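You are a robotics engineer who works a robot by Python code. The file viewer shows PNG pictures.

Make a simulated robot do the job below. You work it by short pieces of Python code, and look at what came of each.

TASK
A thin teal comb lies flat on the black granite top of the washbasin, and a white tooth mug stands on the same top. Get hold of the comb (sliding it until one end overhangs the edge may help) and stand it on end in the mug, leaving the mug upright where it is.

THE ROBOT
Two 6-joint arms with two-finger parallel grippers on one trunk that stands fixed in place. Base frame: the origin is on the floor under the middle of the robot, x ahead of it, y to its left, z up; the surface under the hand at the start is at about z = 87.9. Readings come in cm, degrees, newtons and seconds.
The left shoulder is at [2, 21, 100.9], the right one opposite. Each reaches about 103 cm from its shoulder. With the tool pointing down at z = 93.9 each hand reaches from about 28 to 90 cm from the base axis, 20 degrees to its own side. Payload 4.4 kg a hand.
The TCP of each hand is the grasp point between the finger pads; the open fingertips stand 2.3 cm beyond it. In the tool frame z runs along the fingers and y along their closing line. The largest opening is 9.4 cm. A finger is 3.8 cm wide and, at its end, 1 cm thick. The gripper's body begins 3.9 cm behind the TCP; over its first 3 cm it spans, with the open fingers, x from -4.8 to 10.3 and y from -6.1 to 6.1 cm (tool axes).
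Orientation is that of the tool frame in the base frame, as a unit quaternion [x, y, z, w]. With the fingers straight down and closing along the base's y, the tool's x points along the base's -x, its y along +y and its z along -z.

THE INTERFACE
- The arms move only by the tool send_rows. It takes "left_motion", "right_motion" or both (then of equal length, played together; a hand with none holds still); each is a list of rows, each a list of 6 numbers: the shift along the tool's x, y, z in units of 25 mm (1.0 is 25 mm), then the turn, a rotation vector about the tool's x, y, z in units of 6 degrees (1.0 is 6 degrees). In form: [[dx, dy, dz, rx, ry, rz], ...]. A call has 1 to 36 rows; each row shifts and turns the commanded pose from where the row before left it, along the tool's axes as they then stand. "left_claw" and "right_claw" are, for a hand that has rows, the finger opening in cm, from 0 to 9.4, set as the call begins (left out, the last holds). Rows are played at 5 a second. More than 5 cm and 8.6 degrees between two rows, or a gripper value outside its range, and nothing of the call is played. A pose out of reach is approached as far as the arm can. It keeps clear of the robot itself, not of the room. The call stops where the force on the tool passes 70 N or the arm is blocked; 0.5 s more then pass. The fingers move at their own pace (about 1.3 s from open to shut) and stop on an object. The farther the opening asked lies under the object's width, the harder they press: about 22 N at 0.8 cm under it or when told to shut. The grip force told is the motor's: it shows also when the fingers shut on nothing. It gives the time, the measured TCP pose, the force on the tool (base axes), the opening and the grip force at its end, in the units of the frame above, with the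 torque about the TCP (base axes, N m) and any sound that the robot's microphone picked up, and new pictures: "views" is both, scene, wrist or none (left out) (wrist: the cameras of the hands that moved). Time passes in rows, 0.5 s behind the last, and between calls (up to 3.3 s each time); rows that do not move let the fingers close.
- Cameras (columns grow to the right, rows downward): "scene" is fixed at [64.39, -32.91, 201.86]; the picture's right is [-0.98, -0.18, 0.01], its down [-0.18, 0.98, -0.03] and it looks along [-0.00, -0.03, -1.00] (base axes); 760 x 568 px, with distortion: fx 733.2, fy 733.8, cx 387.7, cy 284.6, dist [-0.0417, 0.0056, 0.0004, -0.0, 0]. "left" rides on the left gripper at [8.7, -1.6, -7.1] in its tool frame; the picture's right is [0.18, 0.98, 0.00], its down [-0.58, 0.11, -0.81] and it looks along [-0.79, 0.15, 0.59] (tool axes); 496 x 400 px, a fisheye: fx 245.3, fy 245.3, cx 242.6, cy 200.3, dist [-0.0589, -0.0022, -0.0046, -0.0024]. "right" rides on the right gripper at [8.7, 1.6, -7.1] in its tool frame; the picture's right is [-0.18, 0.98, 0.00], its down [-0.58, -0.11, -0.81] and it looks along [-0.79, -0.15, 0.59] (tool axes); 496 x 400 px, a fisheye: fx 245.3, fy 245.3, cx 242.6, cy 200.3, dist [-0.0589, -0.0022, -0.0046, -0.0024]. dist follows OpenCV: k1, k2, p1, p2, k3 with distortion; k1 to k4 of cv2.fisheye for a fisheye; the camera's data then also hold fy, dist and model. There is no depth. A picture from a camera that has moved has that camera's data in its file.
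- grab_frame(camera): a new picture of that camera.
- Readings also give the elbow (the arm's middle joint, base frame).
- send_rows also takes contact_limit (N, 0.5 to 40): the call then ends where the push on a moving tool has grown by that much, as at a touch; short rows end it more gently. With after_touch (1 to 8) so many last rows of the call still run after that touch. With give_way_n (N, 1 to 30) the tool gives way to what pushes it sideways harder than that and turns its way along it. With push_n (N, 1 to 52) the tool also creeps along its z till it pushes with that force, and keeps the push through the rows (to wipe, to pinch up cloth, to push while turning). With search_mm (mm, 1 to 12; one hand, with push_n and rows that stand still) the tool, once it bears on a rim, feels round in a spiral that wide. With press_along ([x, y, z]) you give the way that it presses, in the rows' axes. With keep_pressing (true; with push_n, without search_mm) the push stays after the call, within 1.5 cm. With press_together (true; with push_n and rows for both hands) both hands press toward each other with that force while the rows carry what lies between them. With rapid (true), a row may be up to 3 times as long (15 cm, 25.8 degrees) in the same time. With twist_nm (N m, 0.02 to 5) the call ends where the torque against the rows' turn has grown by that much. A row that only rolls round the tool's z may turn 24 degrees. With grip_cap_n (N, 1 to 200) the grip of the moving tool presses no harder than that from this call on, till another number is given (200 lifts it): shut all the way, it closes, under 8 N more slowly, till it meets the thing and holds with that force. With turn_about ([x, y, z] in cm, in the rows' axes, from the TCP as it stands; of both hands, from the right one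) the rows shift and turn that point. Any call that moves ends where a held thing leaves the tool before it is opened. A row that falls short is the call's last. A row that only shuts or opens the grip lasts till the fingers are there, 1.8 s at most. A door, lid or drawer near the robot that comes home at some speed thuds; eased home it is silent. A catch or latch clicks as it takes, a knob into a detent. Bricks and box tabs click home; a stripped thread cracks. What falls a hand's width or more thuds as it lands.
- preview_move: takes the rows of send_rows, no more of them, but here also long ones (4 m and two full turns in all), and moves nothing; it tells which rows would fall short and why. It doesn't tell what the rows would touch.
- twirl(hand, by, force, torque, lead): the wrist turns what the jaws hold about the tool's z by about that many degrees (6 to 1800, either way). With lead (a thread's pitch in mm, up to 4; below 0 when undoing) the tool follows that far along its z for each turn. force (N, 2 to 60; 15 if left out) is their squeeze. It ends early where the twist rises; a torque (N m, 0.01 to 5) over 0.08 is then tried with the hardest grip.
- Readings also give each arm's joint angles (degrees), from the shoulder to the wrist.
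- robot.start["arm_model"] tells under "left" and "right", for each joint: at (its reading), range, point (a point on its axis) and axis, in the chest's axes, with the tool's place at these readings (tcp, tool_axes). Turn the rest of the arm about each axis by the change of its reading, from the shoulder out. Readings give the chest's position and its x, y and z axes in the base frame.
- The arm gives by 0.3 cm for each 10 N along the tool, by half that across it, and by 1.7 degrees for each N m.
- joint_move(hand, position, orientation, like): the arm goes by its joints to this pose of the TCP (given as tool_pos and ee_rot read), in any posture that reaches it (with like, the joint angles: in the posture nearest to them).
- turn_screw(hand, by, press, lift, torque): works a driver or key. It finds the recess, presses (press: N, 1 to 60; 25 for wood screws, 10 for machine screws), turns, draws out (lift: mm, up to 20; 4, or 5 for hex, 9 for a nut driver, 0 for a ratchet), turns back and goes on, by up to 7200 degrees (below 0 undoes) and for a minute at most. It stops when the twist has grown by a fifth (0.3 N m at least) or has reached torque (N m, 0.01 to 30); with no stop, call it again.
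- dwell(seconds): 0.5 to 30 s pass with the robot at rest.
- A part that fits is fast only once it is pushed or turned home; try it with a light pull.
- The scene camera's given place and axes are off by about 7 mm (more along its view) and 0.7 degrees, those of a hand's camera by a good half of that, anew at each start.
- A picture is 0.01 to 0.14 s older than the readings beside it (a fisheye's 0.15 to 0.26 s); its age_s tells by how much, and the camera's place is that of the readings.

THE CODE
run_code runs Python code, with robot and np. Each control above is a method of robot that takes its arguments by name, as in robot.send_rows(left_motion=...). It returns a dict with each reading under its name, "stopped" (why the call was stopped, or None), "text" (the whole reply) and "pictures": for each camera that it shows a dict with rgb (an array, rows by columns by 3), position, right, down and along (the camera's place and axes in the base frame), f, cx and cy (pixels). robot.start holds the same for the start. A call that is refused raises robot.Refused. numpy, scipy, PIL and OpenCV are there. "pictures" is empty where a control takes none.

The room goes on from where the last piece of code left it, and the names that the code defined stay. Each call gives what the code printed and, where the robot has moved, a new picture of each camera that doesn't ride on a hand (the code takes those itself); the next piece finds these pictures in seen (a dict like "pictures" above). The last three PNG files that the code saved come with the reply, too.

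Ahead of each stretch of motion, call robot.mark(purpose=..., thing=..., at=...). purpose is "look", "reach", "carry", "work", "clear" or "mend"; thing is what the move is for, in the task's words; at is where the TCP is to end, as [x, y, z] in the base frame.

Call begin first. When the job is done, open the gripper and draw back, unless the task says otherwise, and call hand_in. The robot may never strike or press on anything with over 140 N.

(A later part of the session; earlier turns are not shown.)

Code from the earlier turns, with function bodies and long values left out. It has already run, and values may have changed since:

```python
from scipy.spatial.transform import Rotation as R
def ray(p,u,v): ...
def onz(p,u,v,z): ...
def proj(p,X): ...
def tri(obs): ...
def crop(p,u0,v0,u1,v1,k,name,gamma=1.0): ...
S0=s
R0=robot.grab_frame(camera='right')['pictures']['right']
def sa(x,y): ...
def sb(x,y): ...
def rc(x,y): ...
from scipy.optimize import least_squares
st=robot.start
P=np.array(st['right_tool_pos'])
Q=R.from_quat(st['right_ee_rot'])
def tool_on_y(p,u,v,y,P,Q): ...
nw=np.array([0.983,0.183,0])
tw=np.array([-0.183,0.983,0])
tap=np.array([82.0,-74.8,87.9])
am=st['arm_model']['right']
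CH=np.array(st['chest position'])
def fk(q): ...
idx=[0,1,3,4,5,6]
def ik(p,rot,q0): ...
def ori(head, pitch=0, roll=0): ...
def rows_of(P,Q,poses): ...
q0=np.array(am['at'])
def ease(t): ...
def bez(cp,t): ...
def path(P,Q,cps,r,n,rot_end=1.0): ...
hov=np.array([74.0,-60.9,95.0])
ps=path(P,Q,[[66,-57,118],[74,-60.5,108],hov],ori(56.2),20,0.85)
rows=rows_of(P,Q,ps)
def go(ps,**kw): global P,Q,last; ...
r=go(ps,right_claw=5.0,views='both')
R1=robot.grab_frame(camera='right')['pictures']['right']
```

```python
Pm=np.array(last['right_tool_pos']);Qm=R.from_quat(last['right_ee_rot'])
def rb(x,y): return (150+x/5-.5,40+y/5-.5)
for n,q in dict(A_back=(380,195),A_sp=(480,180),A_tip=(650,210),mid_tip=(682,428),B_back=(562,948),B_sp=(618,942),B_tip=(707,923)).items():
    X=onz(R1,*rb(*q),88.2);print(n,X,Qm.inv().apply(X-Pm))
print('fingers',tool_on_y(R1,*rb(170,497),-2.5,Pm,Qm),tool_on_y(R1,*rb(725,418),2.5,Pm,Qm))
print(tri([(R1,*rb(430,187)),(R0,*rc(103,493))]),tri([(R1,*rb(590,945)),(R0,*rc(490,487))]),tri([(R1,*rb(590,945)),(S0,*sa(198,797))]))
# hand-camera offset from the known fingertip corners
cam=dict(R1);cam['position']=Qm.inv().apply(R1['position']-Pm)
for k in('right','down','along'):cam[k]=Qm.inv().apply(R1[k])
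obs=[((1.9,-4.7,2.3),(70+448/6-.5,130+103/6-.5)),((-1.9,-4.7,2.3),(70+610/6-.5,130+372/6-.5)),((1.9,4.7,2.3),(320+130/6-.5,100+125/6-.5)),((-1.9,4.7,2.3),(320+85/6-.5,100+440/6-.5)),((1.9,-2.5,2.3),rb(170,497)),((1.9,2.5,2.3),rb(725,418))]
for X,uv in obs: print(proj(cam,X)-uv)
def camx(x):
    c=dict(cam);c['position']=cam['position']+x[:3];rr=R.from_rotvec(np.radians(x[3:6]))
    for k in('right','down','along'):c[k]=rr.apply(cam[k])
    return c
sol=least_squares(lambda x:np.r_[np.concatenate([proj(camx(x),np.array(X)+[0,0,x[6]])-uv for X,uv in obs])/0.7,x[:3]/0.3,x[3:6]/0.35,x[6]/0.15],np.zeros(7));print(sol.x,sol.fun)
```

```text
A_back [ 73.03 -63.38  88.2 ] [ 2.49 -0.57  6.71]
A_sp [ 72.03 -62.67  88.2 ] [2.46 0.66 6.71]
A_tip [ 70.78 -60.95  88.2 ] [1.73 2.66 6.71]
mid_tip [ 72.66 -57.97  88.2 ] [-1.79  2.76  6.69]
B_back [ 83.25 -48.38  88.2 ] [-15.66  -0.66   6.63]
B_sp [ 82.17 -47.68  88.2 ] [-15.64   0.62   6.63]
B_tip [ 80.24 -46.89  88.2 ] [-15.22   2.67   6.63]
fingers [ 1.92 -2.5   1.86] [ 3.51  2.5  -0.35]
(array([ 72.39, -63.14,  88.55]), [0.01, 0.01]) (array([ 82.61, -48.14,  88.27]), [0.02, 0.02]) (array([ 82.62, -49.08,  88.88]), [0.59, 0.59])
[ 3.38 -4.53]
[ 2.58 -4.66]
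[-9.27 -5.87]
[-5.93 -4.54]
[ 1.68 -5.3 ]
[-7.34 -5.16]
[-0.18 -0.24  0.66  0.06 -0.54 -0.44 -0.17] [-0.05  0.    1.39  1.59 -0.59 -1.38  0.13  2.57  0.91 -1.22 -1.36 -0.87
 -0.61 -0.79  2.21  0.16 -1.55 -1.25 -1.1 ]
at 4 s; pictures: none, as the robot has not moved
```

```python
camc=camx(sol.x)
def corr(p,r):
    Pm=np.array(r['right_tool_pos']);Qm=R.from_quat(r['right_ee_rot']);c=dict(p)
    c['position']=Pm+Qm.apply(camc['position'])
    for k in('right','down','along'):c[k]=Qm.apply(camc[k])
    return c
R1c=corr(R1,last)
T={}
for n,q in dict(A_back=(380,195),A_tip=(650,210),mid_tip=(682,428),B_back=(562,948),B_tip=(707,923)).items():
    X=onz(R1c,*rb(*q),88.2);T[n]=Qm.inv().apply(X-Pm);print(n,X,T[n])
yc=(T['A_back'][1]+T['mid_tip'][1])/2;xc=T['A_back'][0]-3.0
g=Pm+Qm.apply([xc,yc,0]);print(xc,yc,g)
assert abs(yc-0.9)<0.3 and abs(xc+0.7)<0.6
robot.mark(purpose='reach',thing='comb',at=[float(g[0]),float(g[1]),90.2])
ps=[(bez([P,[g[0],g[1],93.6],[g[0],g[1],92.5],[g[0],g[1],90.9]],t),Q) for t in(0.08,0.2,0.33,0.46,0.58,0.7,0.8,0.88,0.95,1.0)]
ps+=[(np.array([g[0],g[1],90.9-0.07*i]),Q) for i in range(1,22)]
r=go(ps,contact_limit=2.5,views='wrist')
R2=robot.grab_frame(camera='right')['pictures']['right']
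crop(R2,150,40,350,260,5,'b.png',0.7)
```

```text
A_back [ 73.16 -63.39  88.2 ] [ 2.42 -0.67  6.71]
A_tip [ 70.99 -61.08  88.2 ] [1.72 2.41 6.71]
mid_tip [ 72.77 -58.2   88.2 ] [-1.67  2.55  6.69]
B_back [ 83.   -48.74  88.2 ] [-15.22  -0.66   6.63]
B_tip [ 80.07 -47.33  88.2 ] [-14.76   2.56   6.63]
-0.575612475737934 0.9362810842432328 [ 73.51 -59.98  94.9 ]
t: 9.7
right_tool_pos: [73.44, -60.09, 90.1]
right_ee_rot: [-0.47, 0.883, -0.002, -0.002]
right_wrist_force: [-0.2, 0.2, 0.5]
right_torque: [0.0, -0.03, -0.01]
right_opening: 4.97
right_grasp_force: 0.1
right_joint angles: [20.8, 56.9, 0.0, 46.4, -20.2, 70.6, -71.1]
right_elbow: [40.55, -42.44, 116.59]
right joints allow a turn about the tool's z of: [240.0, -100.0]
stopped in row 23 (right hand): the force on the tool changed by as much as was asked; the commanded pose now lies on the row's line, as far along as the tool got
cmd [ 73.44 -60.09  90.1 ] rot err [0. 0. 0.]
at 10 s; pictures: scene, b.png
```

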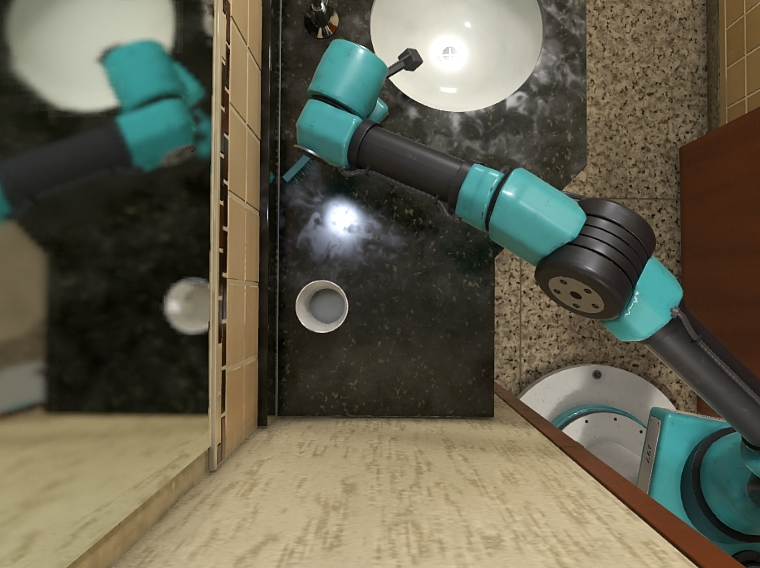

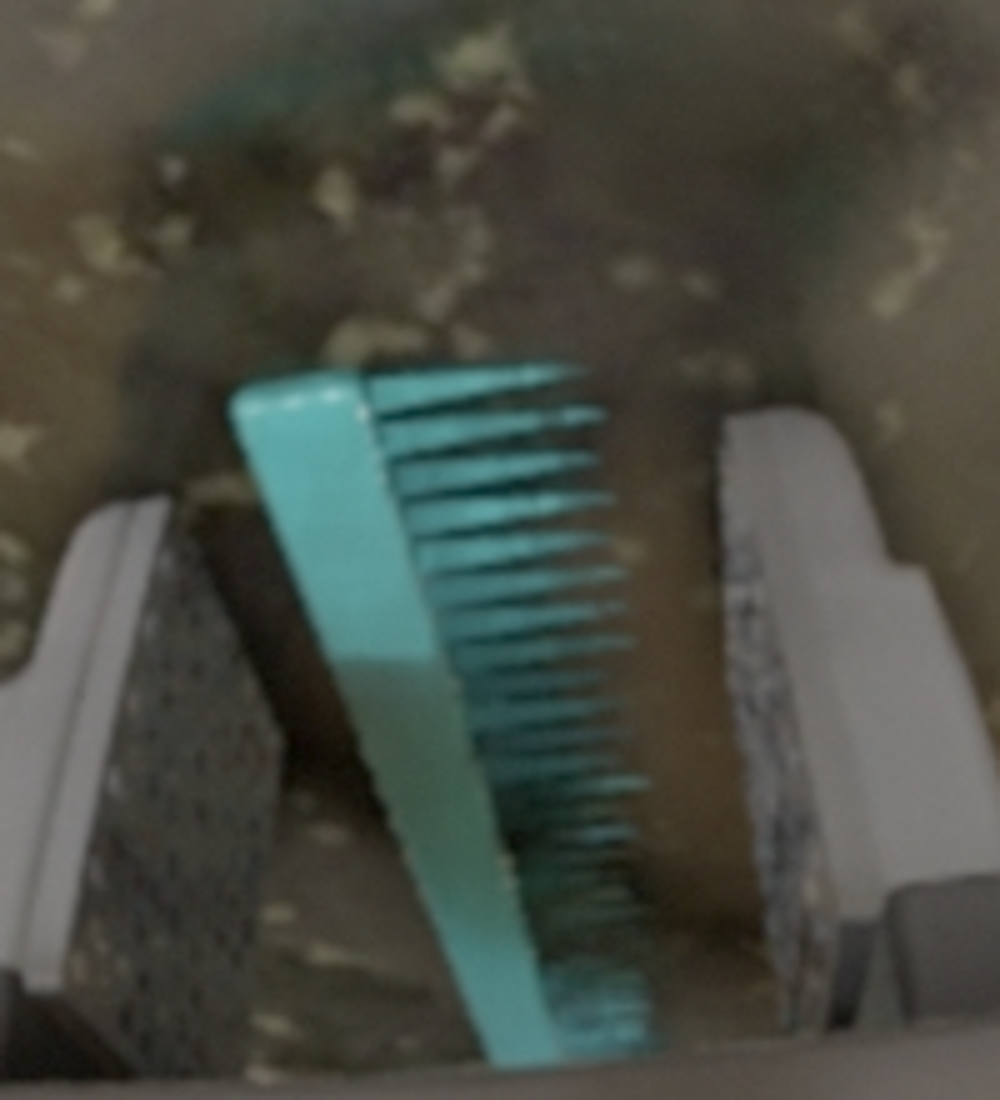

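```python
P=np.array([g[0],g[1],90.12]);Q=ori(56.2)
robot.mark(purpose='reach',thing='comb',at=[float(x) for x in P])
r=go([(P,Q)]*3,right_claw=0.0,grip_cap_n=9,views='wrist')
R3=robot.grab_frame(camera='right')['pictures']['right']
crop(R3,150,40,350,260,5,'b.png',0.7)
```

```text
t: 11.5
right_tool_pos: [73.45, -60.1, 90.11]
right_ee_rot: [-0.471, 0.882, 0.002, -0.002]
right_wrist_force: [0.5, 0.0, -0.1]
right_mean force: [0.03, -0.02, 0.04]
right_torque: [0.03, -0.01, 0.0]
right_opening: 3.17
right_grasp_force: 7.8
right_joint angles: [20.8, 57.0, 0.0, 45.9, -19.8, 71.0, -71.4]
right_elbow: [40.73, -42.23, 116.5]
right joints allow a turn about the tool's z of: [240.0, -100.0]
cmd [ 73.51 -59.98  90.12] rot err [0.09 0.31 0.01]
at 12 s; pictures: scene, b.png
```

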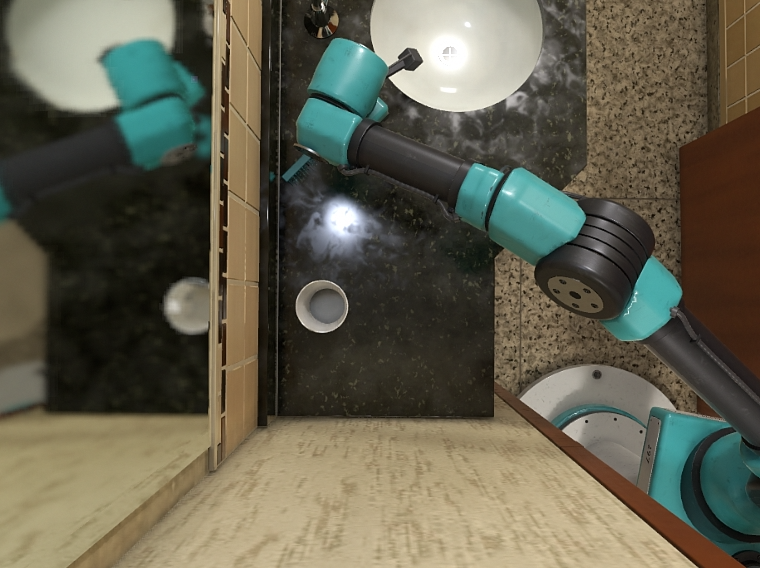

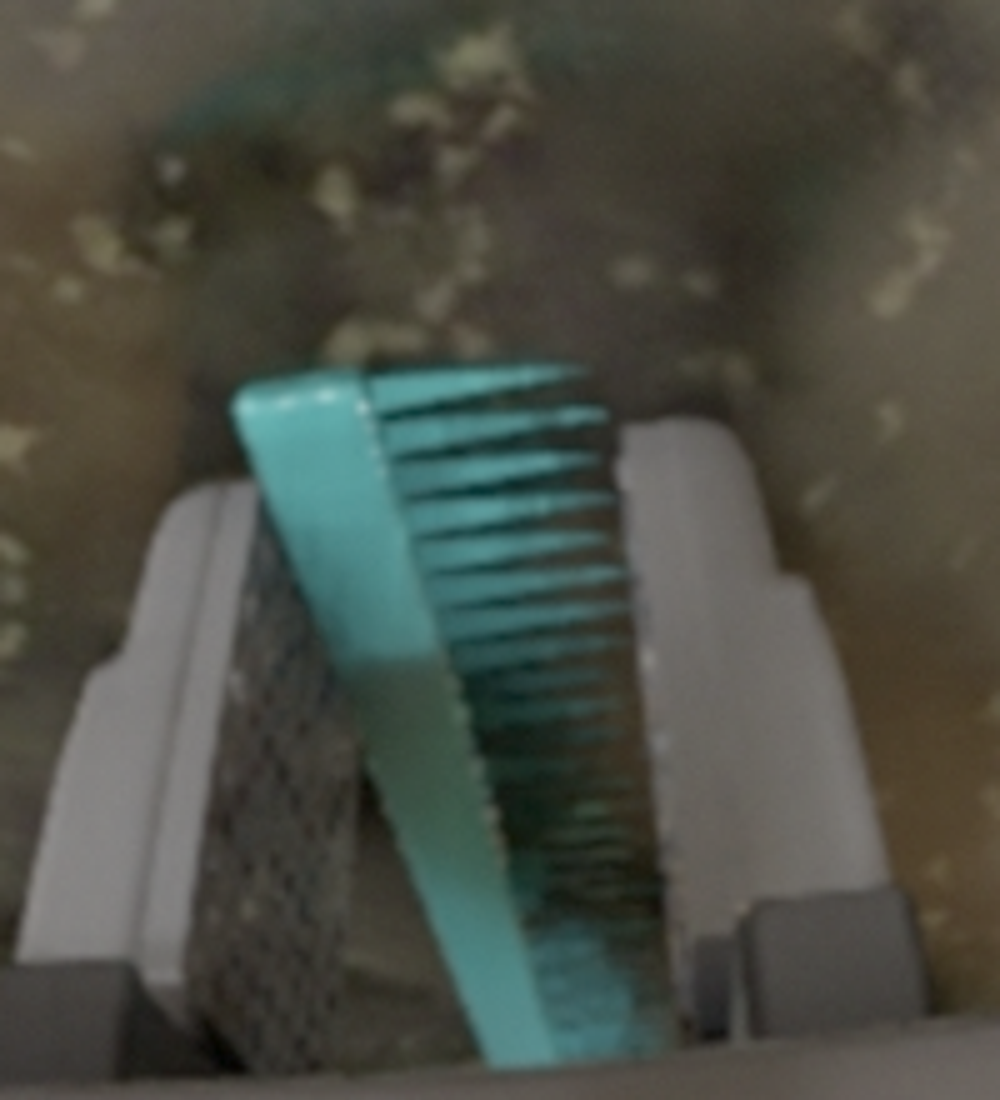

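```python
e=P+np.array([0,0,3.0])-0.6*nw
robot.mark(purpose='carry',thing='comb',at=[float(x) for x in e])
r=go(path(P,Q,[P+[0,0,1.5],e],Q,6),views='wrist')
R4=robot.grab_frame(camera='right')['pictures']['right']
crop(R4,150,40,350,260,5,'b.png',0.7)
```

```text
t: 13.0
right_tool_pos: [72.82, -60.23, 93.5]
right_ee_rot: [-0.469, 0.883, 0.0, -0.001]
right_wrist_force: [-0.2, 0.2, 0.3]
right_torque: [-0.01, 0.0, 0.01]
right_opening: 3.17
right_grasp_force: 8.1
right_joint angles: [20.4, 54.5, 0.0, 46.7, -19.7, 72.8, -71.5]
right_elbow: [40.07, -42.38, 118.12]
right joints allow a turn about the tool's z of: [240.0, -100.0]
cmd [ 72.92 -60.09  93.12] rot err [-0.05  0.1  -0.25]
at 13 s; pictures: scene, b.png
```

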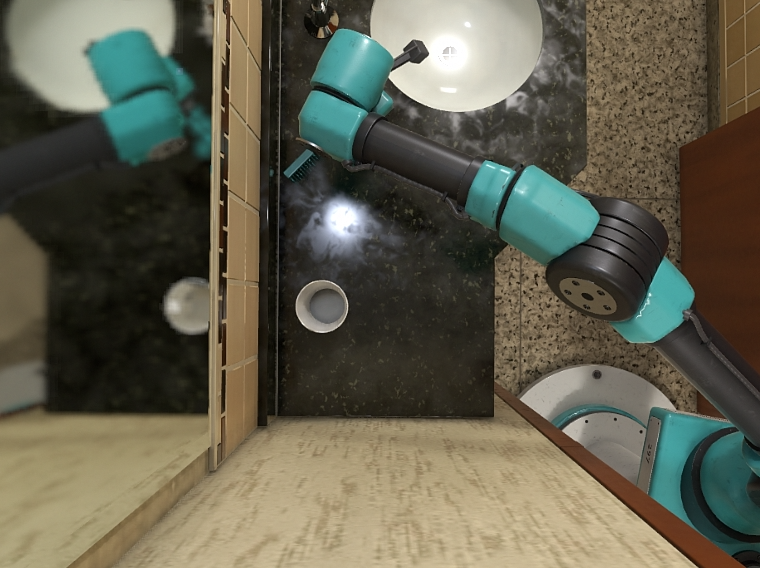

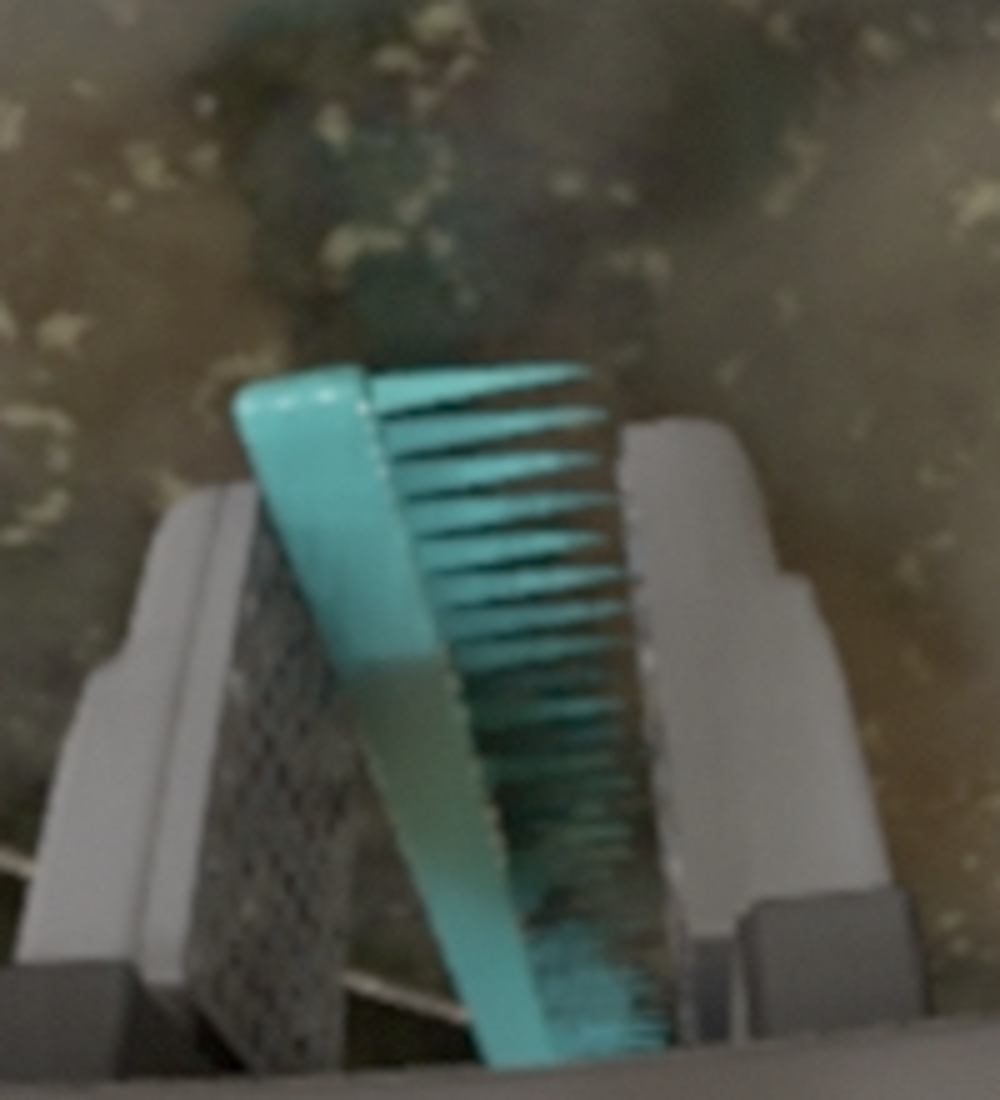

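```python
R0c=corr(R0,robot.start)
S0c=dict(S0);S0c['position']=S0['position']+[-0.7,1.15,0]
print('rim',tri([(S0c,*sb(415,371)),(R0c,*rc(858,284))]),tri([(S0c,*sb(415,371)),(R0,*rc(858,284))]))
mug=np.array([72.1,-30.2,0]);H=65;hv=np.array([np.cos(np.radians(H)),np.sin(np.radians(H)),0])
tip=np.array([-15.0,0,2.1])
rE=ori(H,80,180);pE=mug+[0,0,102.0]-0.5*hv-rE.apply(tip)
qs,_=ik(P,Q,last['right_joint angles']);qe,_=ik(pE,rE,[10,33,0,68,62,64,80]);print(qs,qe,pE)
def plan(n=34):
    out=[]
    for i in range(1,n+1):
        t=i/n
        u=ease(np.clip((t-0.05)/0.92,0,1));u=0.6*u+0.4*np.clip((t-0.05)/0.92,0,1)
        u7=0.6*ease(min(1,t/0.95))+0.4*min(1,t/0.95)
        q=qs+(qe-qs)*u;q[6]=qs[6]+(qe[6]-qs[6])*u7
        rr=fk(q)[1] if i<n else rE
        out.append((bez([P,P+[-3,2,21],pE+[-2,-10,3],pE],0.7*ease(t)+0.3*np.sin(t*np.pi/2)),rr))
    return out
ps=plan()
tapl=np.array([[71.2,-75.8,97.8],[71.4,-75.7,101],[73.5,-75.3,105.4],[76.6,-74.7,107],[81,-73.9,103.5],[82,-73.7,93]])
def check(ps,q,step=2):
    for i,(p,rr) in enumerate(ps):
        q,e=ik(p,rr,q);_,_,pts,ax=fk(q)
        cb=p+rr.apply([[-15,-1.6,2.1],[-15,1.6,2.1],[3,0,2.1]])
        hb=p+rr.apply([[x,y,z] for x in(-4.8,4.8) for y in(-6.1,6.1) for z in(-3.9,-9)]+[[11,1.6,-7.1]])
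        wr=np.array([pts[5]+k*ax[5] for k in(-3,0,7)])
        al=np.r_[cb,hb]
        if i%step==step-1 or i==0: print(i,p,q.round(0),'tip',cb[:2].mean(0),'wall c/h/w %.1f %.1f %.1f'%(73.0-(cb@nw).max(),73-(hb@nw).max(),73-5.5-(wr@nw).max()),'side %.1f'%(-27-(al@tw).max()),'tap %.1f'%np.linalg.norm(al[:,None]-tapl,axis=2).min(),'mug %.1f'%np.linalg.norm((cb[:2]-mug)[:,:2],axis=1).min())
check(ps,qs)
rows=np.array(rows_of(P,Q,ps));print(np.linalg.norm(rows[:,:3],axis=1)*2.5,np.linalg.norm(rows[:,3:],axis=1)*6)
print(robot.preview_move(right_motion=rows.tolist())['text'])
```

```text
rim (array([ 72.52, -30.32,  97.41]), [0.19, 0.19]) (array([ 72.44, -30.26,  97.83]), [0.11, 0.11])
[ 20.27  54.7    0.    46.54 -19.71  72.56 -71.53] [12.3  33.46  0.   68.61 64.32 70.51 76.94] [ 72.12 -30.17 117.14]
0 [ 72.79 -59.98  94.09] [ 20.  54.   0.  47. -20.  73. -69.] tip [ 81.58 -47.83  91.99] wall c/h/w 0.5 4.7 3.9 side 33.8 tap 8.3 mug 18.6
1 [ 72.62 -59.83  95.25] [ 20.  53.   0.  47. -19.  74. -67.] tip [ 81.97 -48.08  93.23] wall c/h/w 0.2 4.9 4.0 side 34.1 tap 8.0 mug 19.0
3 [ 72.25 -59.29  97.98] [ 19.  51.   0.  46. -16.  77. -61.] tip [ 83.   -48.7   96.61] wall c/h/w -0.6 5.5 4.6 side 34.7 tap 7.9 mug 19.9
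5 [ 71.85 -58.38 101.07] [ 19.  49.   0.  45. -12.  80. -53.] tip [ 84.1  -49.5  100.45] wall c/h/w -1.3 6.4 5.3 side 35.6 tap 9.1 mug 21.1
7 [ 71.46 -57.03 104.26] [ 18.  47.   0.  44.  -7.  83. -44.] tip [ 85.09 -50.42 104.31] wall c/h/w -1.8 7.4 6.1 side 35.8 tap 10.9 mug 22.5
9 [ 71.13 -55.19 107.36] [ 18.  45.   0.  43.  -2.  85. -32.] tip [ 85.78 -51.38 107.74] wall c/h/w -2.0 8.6 7.0 side 35.2 tap 14.0 mug 23.7
11 [ 70.87 -52.91 110.19] [ 17.  43.   0.  43.   4.  87. -19.] tip [ 85.99 -52.19 110.33] wall c/h/w -2.2 8.4 7.9 side 32.8 tap 15.6 mug 24.7
13 [ 70.7  -50.26 112.62] [16. 41.  0. 45. 10. 87. -6.] tip [ 85.64 -52.61 111.83] wall c/h/w -2.1 7.3 8.8 side 30.1 tap 17.8 mug 25.2
15 [ 70.64 -47.36 114.59] [15. 39.  0. 47. 16. 86.  8.] tip [ 84.71 -52.38 112.13] wall c/h/w -1.5 6.5 9.5 side 27.8 tap 20.2 mug 24.8
17 [ 70.68 -44.35 116.07] [14. 37.  0. 50. 23. 84. 22.] tip [ 83.29 -51.3  111.36] wall c/h/w -0.5 5.9 10.1 side 25.3 tap 22.8 mug 23.5
19 [ 70.8  -41.38 117.06] [13. 35.  0. 54. 30. 81. 34.] tip [ 81.5  -49.29 109.83] wall c/h/w 0.7 5.4 10.5 side 22.7 tap 24.7 mug 21.3
21 [ 70.99 -38.59 117.63] [13. 34.  0. 57. 36. 79. 45.] tip [ 79.53 -46.47 107.91] wall c/h/w 2.0 5.2 10.7 side 20.3 tap 27.6 mug 17.6
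23 [ 71.23 -36.11 117.85] [12. 33.  0. 60. 43. 76. 55.] tip [ 77.56 -43.1  106.  ] wall c/h/w 3.3 5.1 10.7 side 18.1 tap 30.9 mug 13.4
25 [ 71.48 -34.01 117.81] [12. 33.  0. 63. 49. 74. 62.] tip [ 75.72 -39.54 104.37] wall c/h/w 4.4 5.1 10.6 side 16.3 tap 32.0 mug 9.3
27 [ 71.73 -32.35 117.63] [12. 33.  0. 65. 54. 72. 69.] tip [ 74.14 -36.18 103.17] wall c/h/w 5.4 5.2 10.5 side 15.1 tap 32.6 mug 5.5
29 [ 71.93 -31.15 117.4 ] [12. 33.  0. 67. 59. 71. 74.] tip [ 72.86 -33.33 102.44] wall c/h/w 6.1 4.9 10.4 side 14.3 tap 33.2 mug 2.6
31 [ 72.07 -30.42 117.21] [12. 33.  0. 68. 63. 71. 77.] tip [ 71.93 -31.27 102.09] wall c/h/w 6.2 4.5 10.3 side 13.9 tap 33.8 mug 1.7
33 [ 72.12 -30.17 117.14] [12. 33.  0. 69. 64. 71. 77.] tip [ 71.89 -30.65 102.  ] wall c/h/w 6.1 4.4 10.3 side 13.7 tap 34.0 mug 1.7
[0.99 1.18 1.34 1.47 1.58 1.66 1.72 1.77 1.8  1.82 1.82 1.82 1.81 1.79
 1.77 1.74 1.7  1.65 1.6  1.54 1.47 1.39 1.3  1.21 1.11 1.01 0.9  0.79
 0.68 0.56 0.44 0.32 0.2  0.07] [2.09 2.66 3.53 4.07 4.58 5.04 5.47 5.85 6.2  6.5  6.77 7.   7.19 7.34
 7.45 7.52 7.55 7.54 7.49 7.4  7.27 7.1  6.88 6.63 6.33 5.99 5.6  5.18
 4.7  4.19 3.63 3.03 1.46 0.  ]
every row is in reach
at 13 s; pictures: scene
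```

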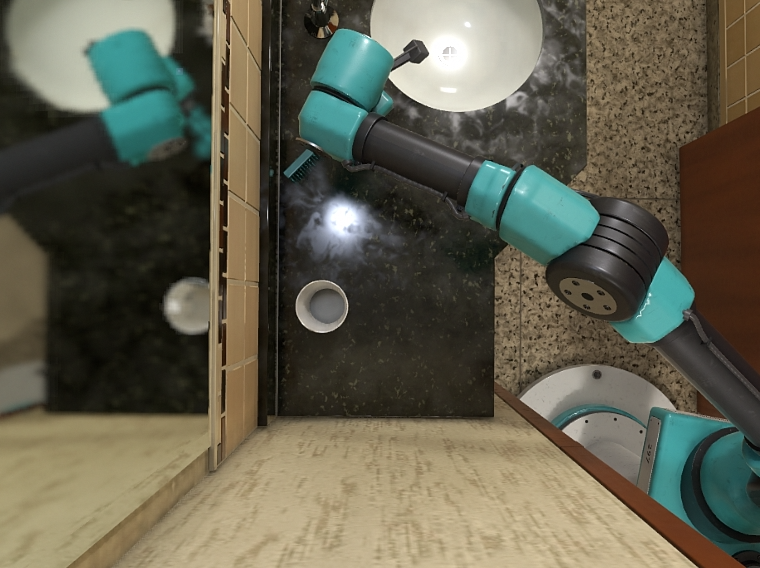

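```python
mug=np.array([72.3,-30.2,0]);pE=mug+[0,0,101.5]-0.3*hv-rE.apply(tip)
qe,_=ik(pE,rE,qe)
def plan(n=35):
    out=[]
    for i in range(1,n+1):
        t=i/n
        u=0.75*ease(t)+0.25*t
        rr=fk(qs+(qe-qs)*u)[1] if i<n else rE
        out.append((bez([P,P+[-16,-1,17],pE+[-6,-11,3],pE],0.7*ease(t)+0.3*np.sin(t*np.pi/2)),rr))
    return out
ps=plan();check(ps,qs)
rows=np.array(rows_of(P,Q,ps));print(np.linalg.norm(rows[:,:3],axis=1)*2.5,np.linalg.norm(rows[:,3:],axis=1)*6)
q=qs;el=[]
for p_,r_ in ps:
    q,_=ik(p_,r_,q);pts=fk(q)[2];el.append(pts[3:5])
print('elbow/fore max y',np.array(el)[:,:,1].max(0))
print(robot.preview_move(right_motion=rows.tolist())['text'])
```

```text
0 [ 72.22 -60.12  93.89] [ 20.  53.   0.  49. -19.  72. -70.] tip [ 80.89 -47.85  91.97] wall c/h/w 1.1 5.3 4.5 side 33.7 tap 8.1 mug 18.2
1 [ 71.4  -60.12  94.8 ] [ 21.  51.   0.  51. -18.  72. -69.] tip [ 80.52 -48.14  93.13] wall c/h/w 1.6 6.2 5.4 side 33.9 tap 7.6 mug 18.3
3 [ 69.6  -59.95  97.  ] [ 21.  47.   0.  55. -15.  72. -64.] tip [ 79.87 -48.86  95.98] wall c/h/w 2.5 8.2 7.5 side 34.4 tap 7.6 mug 18.7
5 [ 67.78 -59.42  99.56] [ 21.  43.   0.  58. -11.  72. -58.] tip [ 79.42 -49.74  99.3 ] wall c/h/w 3.3 10.4 9.6 side 35.0 tap 8.9 mug 19.3
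7 [ 66.18 -58.43 102.32] [ 21.  40.   0.  60.  -6.  73. -51.] tip [ 79.2  -50.7  102.76] wall c/h/w 3.9 12.5 11.5 side 35.8 tap 11.6 mug 20.1
9 [ 64.98 -56.9  105.11] [ 21.  37.   0.  62.  -1.  75. -42.] tip [ 79.16 -51.66 105.99] wall c/h/w 4.4 14.4 13.1 side 35.4 tap 13.7 mug 21.0
11 [ 64.28 -54.85 107.81] [ 21.  34.   0.  63.   5.  77. -31.] tip [ 79.21 -52.48 108.65] wall c/h/w 4.7 15.9 14.3 side 34.0 tap 15.2 mug 21.8
13 [ 64.1  -52.33 110.29] [ 20.  32.   0.  63.  11.  79. -19.] tip [ 79.24 -52.96 110.43] wall c/h/w 4.5 14.8 15.0 side 31.2 tap 17.3 mug 22.5
15 [ 64.43 -49.44 112.44] [19. 31.  0. 64. 17. 79. -6.] tip [ 79.13 -52.88 111.18] wall c/h/w 4.3 13.4 15.3 side 28.7 tap 19.9 mug 22.6
17 [ 65.17 -46.35 114.2 ] [17. 30.  0. 64. 23. 79.  8.] tip [ 78.82 -52.04 110.92] wall c/h/w 4.2 11.8 15.1 side 26.5 tap 21.9 mug 22.0
19 [ 66.2  -43.21 115.54] [16. 30.  0. 64. 30. 78. 21.] tip [ 78.28 -50.34 109.83] wall c/h/w 4.2 10.3 14.6 side 23.9 tap 23.7 mug 20.6
21 [ 67.39 -40.19 116.45] [15. 30.  0. 65. 36. 77. 33.] tip [ 77.55 -47.83 108.21] wall c/h/w 4.3 8.8 13.9 side 21.2 tap 26.4 mug 18.4
23 [ 68.62 -37.43 116.98] [14. 30.  0. 65. 42. 75. 44.] tip [ 76.67 -44.69 106.4 ] wall c/h/w 4.5 7.6 13.0 side 18.8 tap 29.7 mug 14.9
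25 [ 69.77 -35.03 117.18] [13. 31.  0. 66. 47. 73. 53.] tip [ 75.71 -41.24 104.71] wall c/h/w 4.8 6.5 12.1 side 16.8 tap 31.8 mug 11.0
27 [ 70.76 -33.06 117.14] [12. 32.  0. 67. 53. 72. 61.] tip [ 74.75 -37.83 103.33] wall c/h/w 5.1 5.8 11.3 side 15.4 tap 32.3 mug 7.3
29 [ 71.55 -31.57 116.97] [12. 33.  0. 67. 57. 71. 68.] tip [ 73.85 -34.8  102.36] wall c/h/w 5.4 5.3 10.6 side 14.4 tap 33.0 mug 4.1
31 [ 72.09 -30.56 116.78] [12. 33.  0. 68. 61. 70. 72.] tip [ 73.06 -32.41 101.78] wall c/h/w 5.8 4.7 10.1 side 13.8 tap 33.6 mug 1.7
33 [ 72.36 -30.05 116.65] [12. 34.  0. 68. 64. 70. 76.] tip [ 72.43 -30.87 101.53] wall c/h/w 5.9 4.2 9.9 side 13.6 tap 34.0 mug 1.3
[1.05 1.22 1.37 1.48 1.56 1.62 1.66 1.68 1.7  1.71 1.73 1.74 1.76 1.78
 1.8  1.81 1.82 1.82 1.8  1.77 1.72 1.66 1.58 1.49 1.39 1.28 1.16 1.04
 0.91 0.78 0.65 0.51 0.37 0.23 0.08] [1.65 2.29 2.89 3.45 3.97 4.46 4.9  5.31 5.68 6.01 6.31 6.56 6.78 6.97
 7.11 7.21 7.28 7.31 7.3  7.26 7.17 7.04 6.88 6.67 6.43 6.14 5.81 5.45
 5.04 4.59 4.09 3.56 2.98 2.36 1.71]
elbow/fore max y [-39.3  -42.29]
every row is in reach
at 13 s; pictures: scene
```

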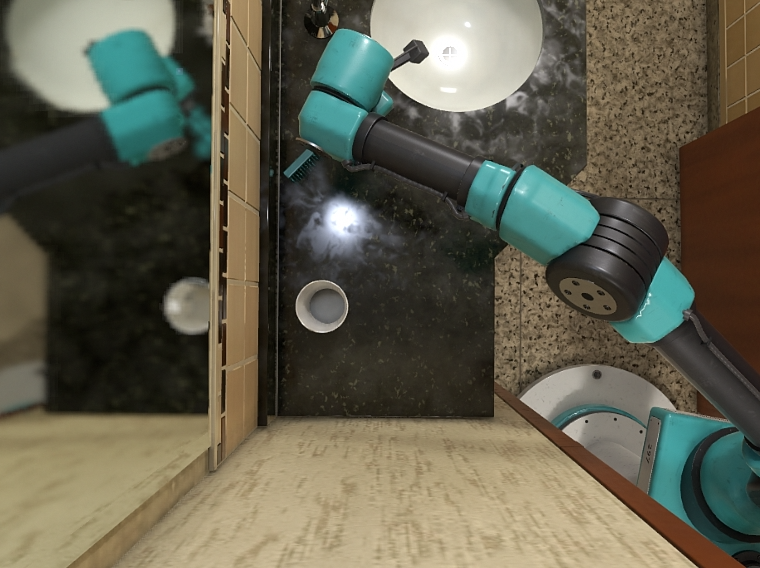

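```python
robot.mark(purpose='carry',thing='comb',at=[float(x) for x in pE])
r=go(ps,views='both')
R5=robot.grab_frame(camera='right')['pictures']['right'];S5=robot.grab_frame(camera='scene')['pictures']['scene'];r5=r
crop(R5,0,0,496,400,2,'a.png',0.8);crop(S5,260,240,390,360,8,'b.png',0.8)
```

```text
t: 20.3
right_tool_pos: [72.21, -30.02, 116.68]
right_ee_rot: [0.645, 0.413, 0.541, -0.347]
right_wrist_force: [0.3, 0.5, -0.8]
right_torque: [-0.03, -0.05, 0.0]
right_opening: 3.17
right_grasp_force: 7.8
right_joint angles: [12.4, 33.9, 0.0, 68.7, 64.5, 70.5, 76.5]
right_elbow: [30.9, -39.14, 132.94]
right joints allow a turn about the tool's z of: [90.0, -240.0]
cmd [ 72.4  -29.99 116.64] rot err [0.02 0.04 0.3 ]
at 20 s; pictures: scene, a.png, b.png
```

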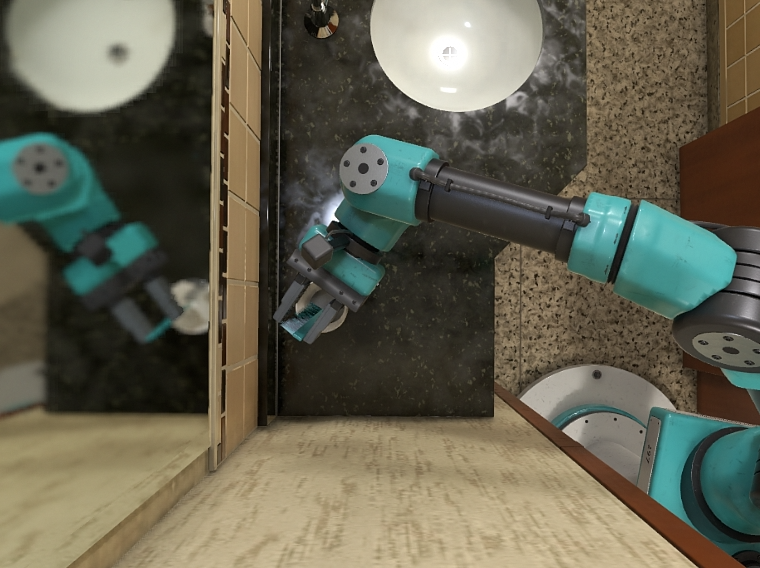

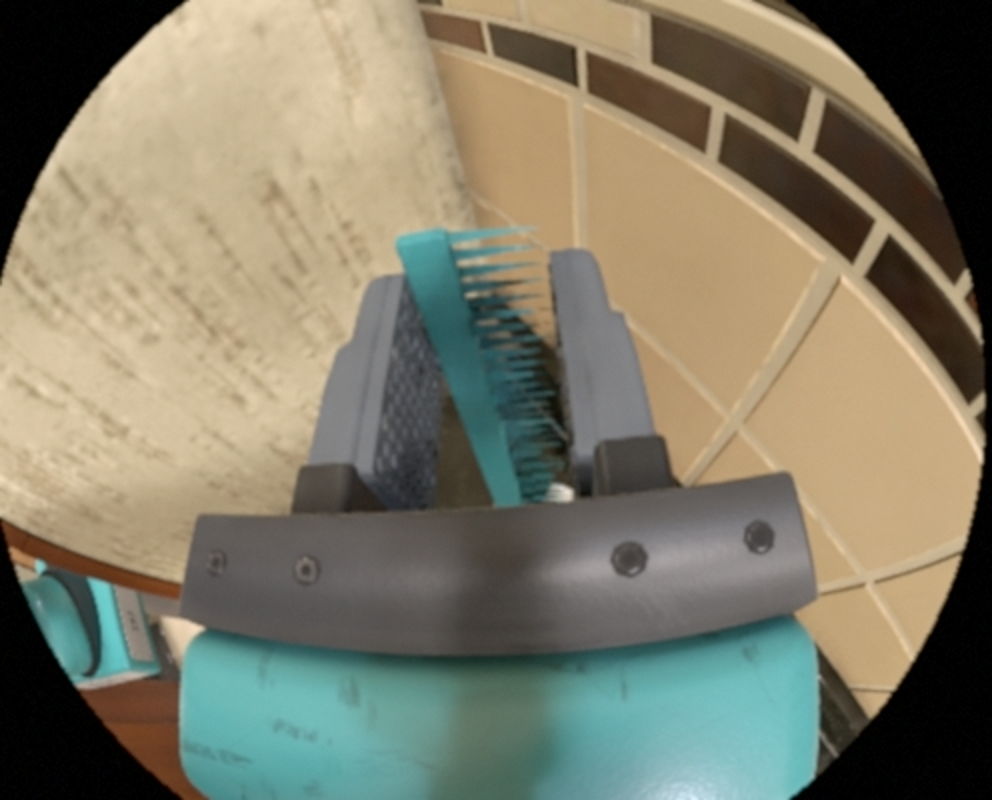

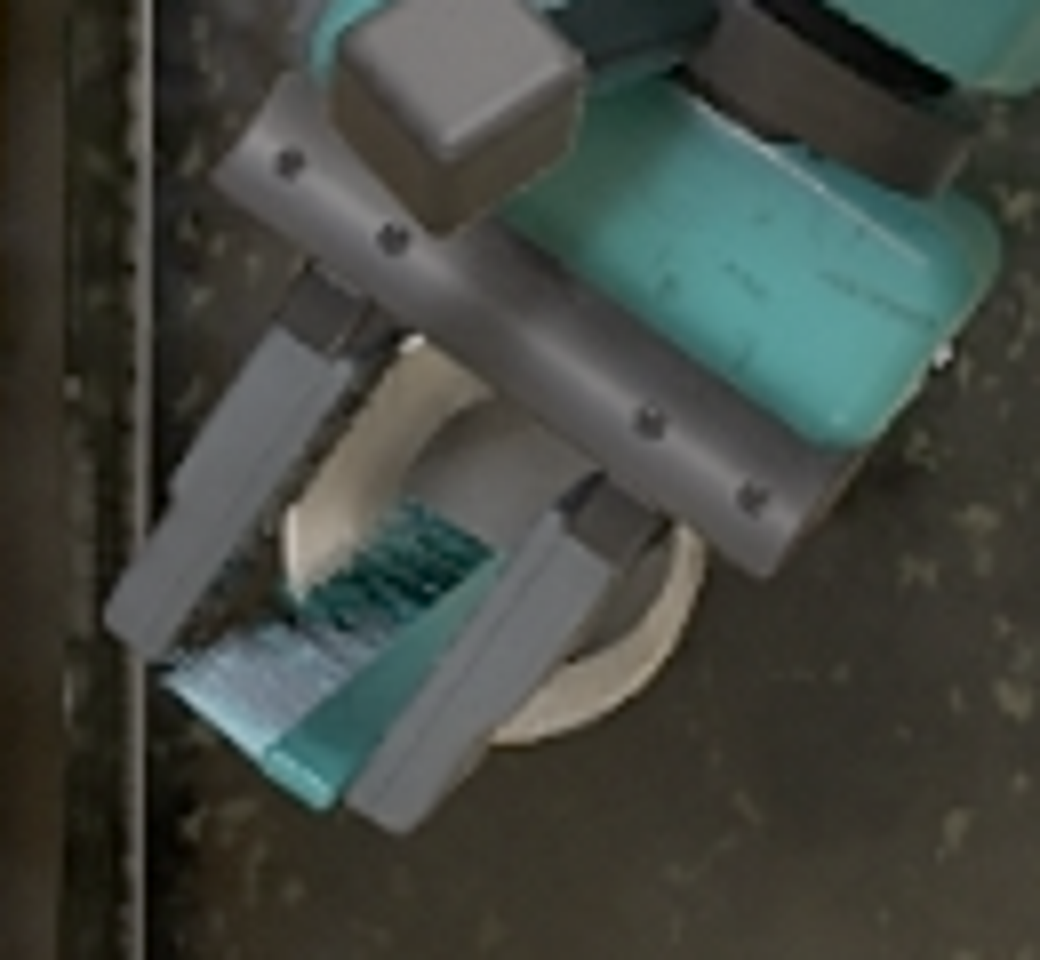

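```python
Pm=np.array(r5['right_tool_pos']);Qm=R.from_quat(r5['right_ee_rot'])
def s5(x,y): return (260+x/8-.5,240+y/8-.5)
pairs=[]
for n,t,q in[('top spine',[3,-1.6,2.05],(325,805)),('top teeth',[2.9,1.3,2.05],(165,680)),('bottom teeth',[-15,1.55,2.05],(415,505)),('finger+',[1.9,2.1,2.2],(123,642)),('finger-',[1.9,-2.1,2.2],(375,820))]:
    X=Pm+Qm.apply(t);Y=onz(S0,*s5(*q),X[2]);print(n,X,Y,X-Y);pairs.append((X,s5(*q)))
pairs+=[(np.array([73.16,-63.39,88.2]),sa(815,132)),(np.array([83.05,-48.65,88.2]),sa(177,776))]
def scx(x):
    c=dict(S0);c['position']=S0['position']+x[:3];rr=R.from_rotvec(np.radians(x[3:6]))
    for k in('right','down','along'):c[k]=rr.apply(S0[k])
    return c
so=least_squares(lambda x:np.r_[np.concatenate([proj(scx(x),X)-uv for X,uv in pairs])/0.9,x[:3]/[.4,.4,.7],x[3:]/0.5],np.zeros(6));Sc=scx(so.x);print(so.x,so.fun)
print('rim',tri([(Sc,*sb(415,371)),(R0c,*rc(858,284))]),onz(Sc,*sb(415,371),97.8),'bottom',onz(Sc,*sb(458,369),88.4))
R5c=corr(R5,r5);print('far rim',onz(R5c,280,242,97.8),np.linalg.norm((onz(R5c,280,242,97.8)-onz(Sc,*sb(415,371),97.8))))
print('tip',Pm+Qm.apply(tip))
```

```text
top spine [ 71.82 -27.05 119.28] [ 72.92 -27.43 119.28] [-1.1   0.38  0.  ]
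top teeth [ 74.45 -28.27 119.18] [ 75.47 -28.73 119.18] [-1.02  0.46  0.  ]
bottom teeth [ 73.36 -31.19 101.55] [ 74.19 -31.56 101.55] [-0.82  0.37  0.  ]
finger+ [ 75.16 -28.63 118.17] [ 76.3  -29.1  118.17] [-1.13  0.47  0.  ]
finger- [ 71.35 -26.87 118.17] [ 72.29 -27.28 118.17] [-0.94  0.4   0.  ]
[-0.66 -0.14 -1.28  0.37  0.09  0.69] [ 1.08  0.1   0.06  0.16 -0.78 -2.03  1.07  0.26 -0.37  0.01  0.59  0.77
 -1.68  0.82 -1.64 -0.36 -1.83  0.74  0.19  1.39]
rim (array([ 72.14, -30.76,  97.91]), [0.05, 0.05]) [ 72.12 -30.72  97.8 ] bottom [ 72.09 -30.7   88.4 ]
far rim [ 74.53 -27.8   97.8 ] 3.7864664146002562
tip [ 71.98 -30.5  101.54]
at 20 s; pictures: none, as the robot has not moved
```

```python
mug=np.array([72.12,-30.7,0])
pF=mug+0.55*hv+[0.12,0.03,89.6]-rE.apply(tip)
robot.mark(purpose='carry',thing='comb',at=[float(pF[0]),float(pF[1]),103.5])
ps=[(P+(pF-P)*i/12,rE) for i in range(1,13)]+[(pF-[0,0,0.1*i],rE) for i in range(1,19)]
r=go(ps,contact_limit=2.0,views='both')
print('tip',np.array(r['right_tool_pos'])+R.from_quat(r['right_ee_rot']).apply(tip))
R6=robot.grab_frame(camera='right')['pictures']['right'];S6=robot.grab_frame(camera='scene')['pictures']['scene']
crop(R6,150,80,350,280,5,'a.png',0.8);crop(S6,260,240,390,360,8,'b.png',0.8)
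```

```text
t: 29.3
right_tool_pos: [72.54, -29.67, 103.06]
right_ee_rot: [0.646, 0.411, 0.541, -0.347]
right_wrist_force: [0.6, 0.5, 0.3]
right_torque: [-0.04, -0.03, 0.0]
right_opening: 3.17
right_grasp_force: 8.2
right_joint angles: [16.3, 42.2, 0.0, 73.8, 68.4, 68.6, 61.7]
right_elbow: [35.07, -40.81, 127.5]
right joints allow a turn about the tool's z of: [110.0, -230.0]
stopped in row 30 (right hand): the force on the tool changed by as much as was asked; the commanded pose now lies on the row's line, as far along as the tool got
cmd [ 72.54 -29.67 103.06] rot err [0. 0. 0.]
tip [ 72.27 -30.13  87.92]
at 29 s; pictures: scene, a.png, b.png
```

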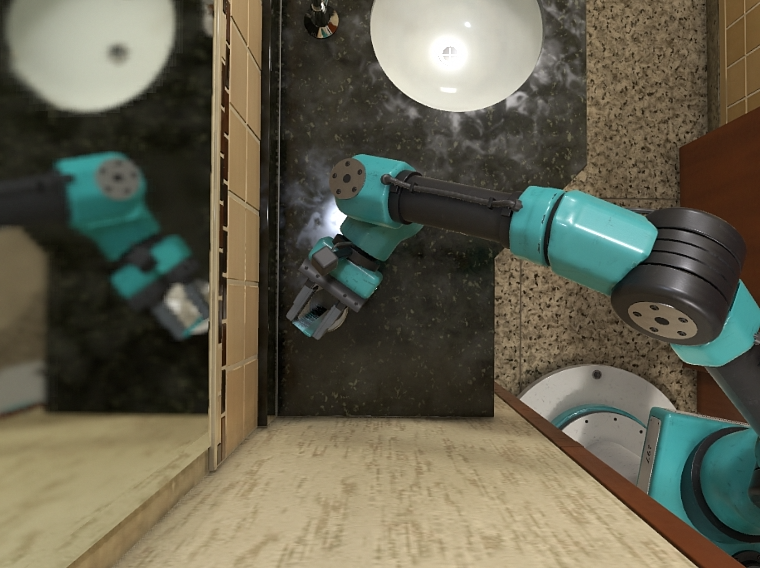

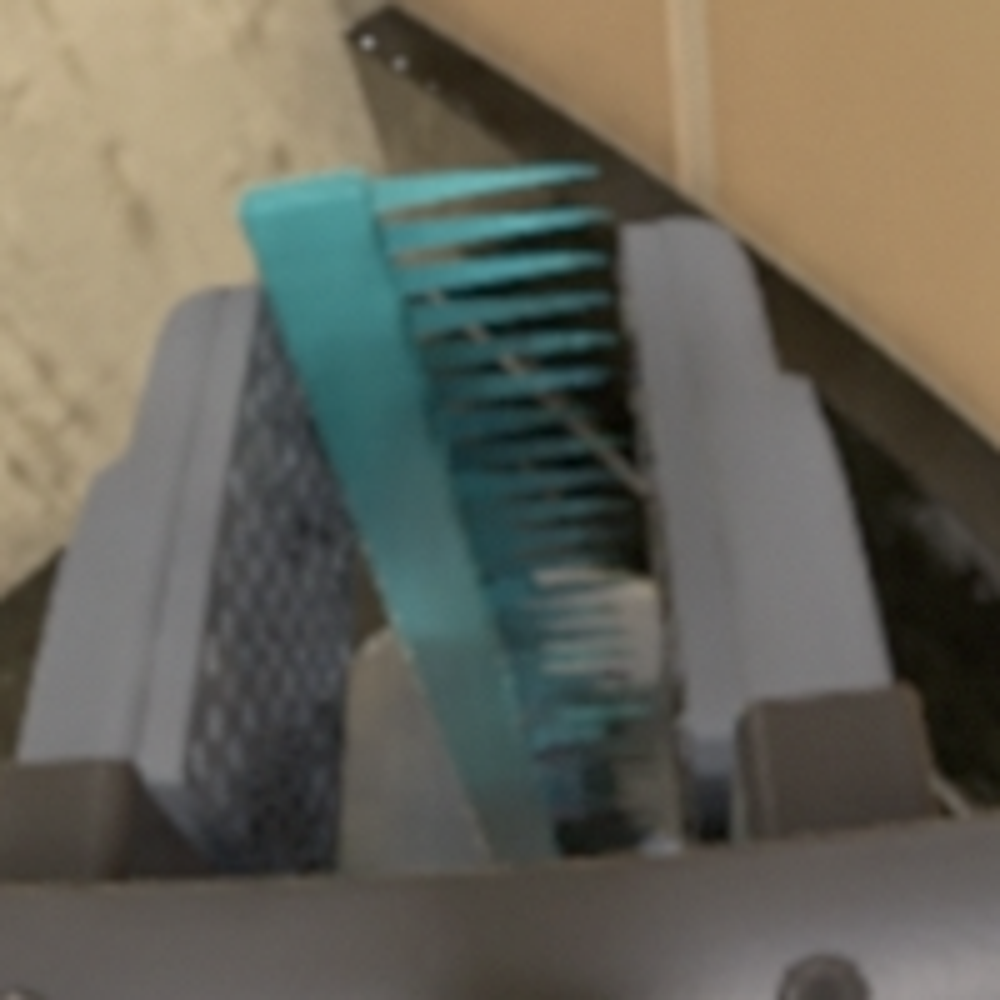

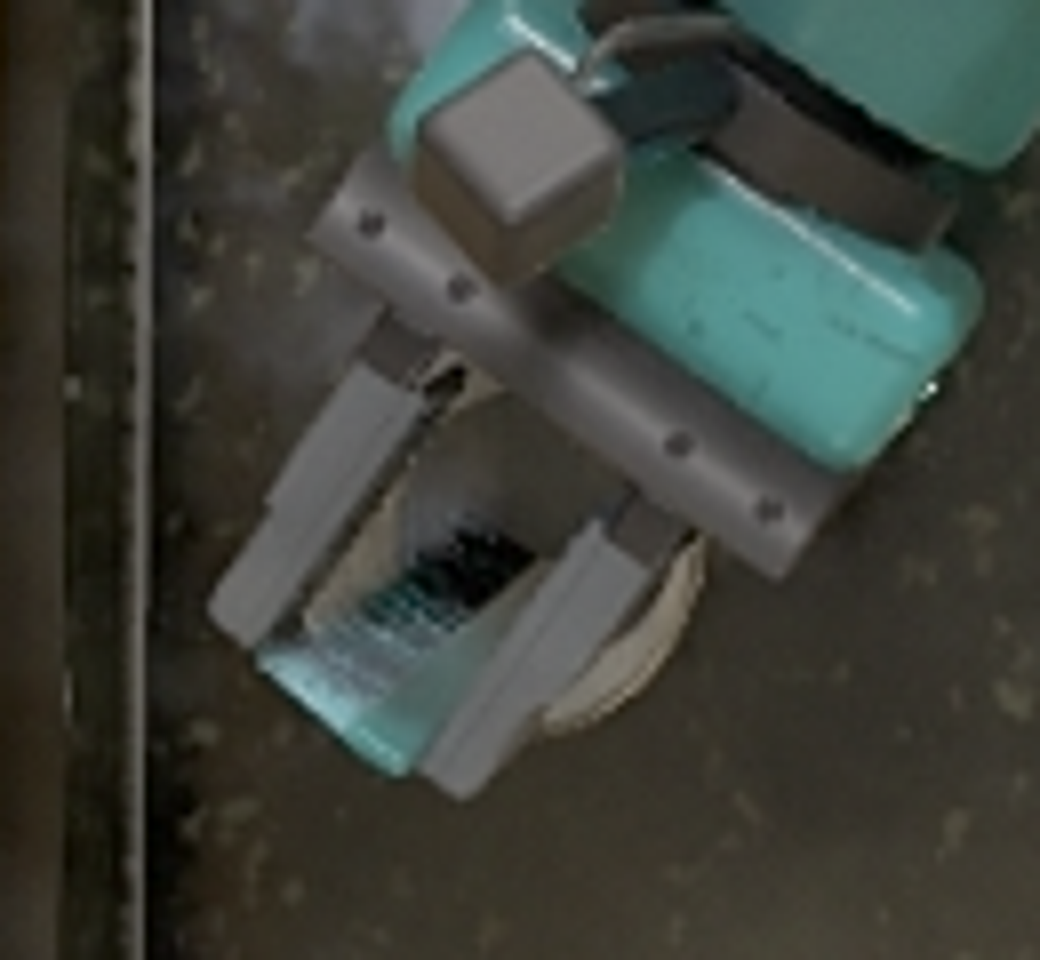

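```python
e=P-12*hv+np.array([-4,0,10.0])
robot.mark(purpose='clear',thing='comb',at=[float(x) for x in e])
r=go([(P,Q)]*2,right_claw=5.5)
assert r['right_opening']>5
ps=path(P,Q,[P-5*hv+[0,0,3.5],e],Q,12)
r=go(ps,views='both')
R7=robot.grab_frame(camera='right')['pictures']['right'];S7=robot.grab_frame(camera='scene')['pictures']['scene'];r7=r
crop(R7,150,80,350,280,5,'a.png',0.8);crop(S7,270,260,380,350,8,'b.png',0.8)
```

```text
t: 30.3
right_tool_pos: [72.54, -29.67, 103.06]
right_ee_rot: [0.646, 0.411, 0.541, -0.347]
right_wrist_force: [-0.3, -0.3, 0.2]
right_mean force: [-0.31, 0.02, 0.05]
right_torque: [-0.02, -0.01, 0.02]
right_opening: 5.55
right_grasp_force: 0.1
right_joint angles: [16.3, 42.2, 0.0, 73.8, 68.4, 68.6, 61.8]
right_elbow: [35.07, -40.81, 127.5]
right joints allow a turn about the tool's z of: [110.0, -230.0]
cmd [ 72.54 -29.67 103.06] rot err [0. 0. 0.]
t: 33.0
right_tool_pos: [63.24, -40.58, 113.22]
right_ee_rot: [0.646, 0.411, 0.542, -0.347]
right_wrist_force: [-0.8, -0.6, 0.3]
right_torque: [-0.03, -0.02, -0.01]
right_opening: 5.55
right_grasp_force: 0.0
right_joint angles: [24.5, 28.3, 0.0, 78.1, 63.8, 79.4, 67.6]
right_elbow: [25.7, -44.41, 134.03]
right joints allow a turn about the tool's z of: [100.0, -240.0]
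cmd [ 63.47 -40.55 113.06] rot err [ 0.05 -0.07 -0.04]
at 33 s; pictures: scene, a.png, b.png
```

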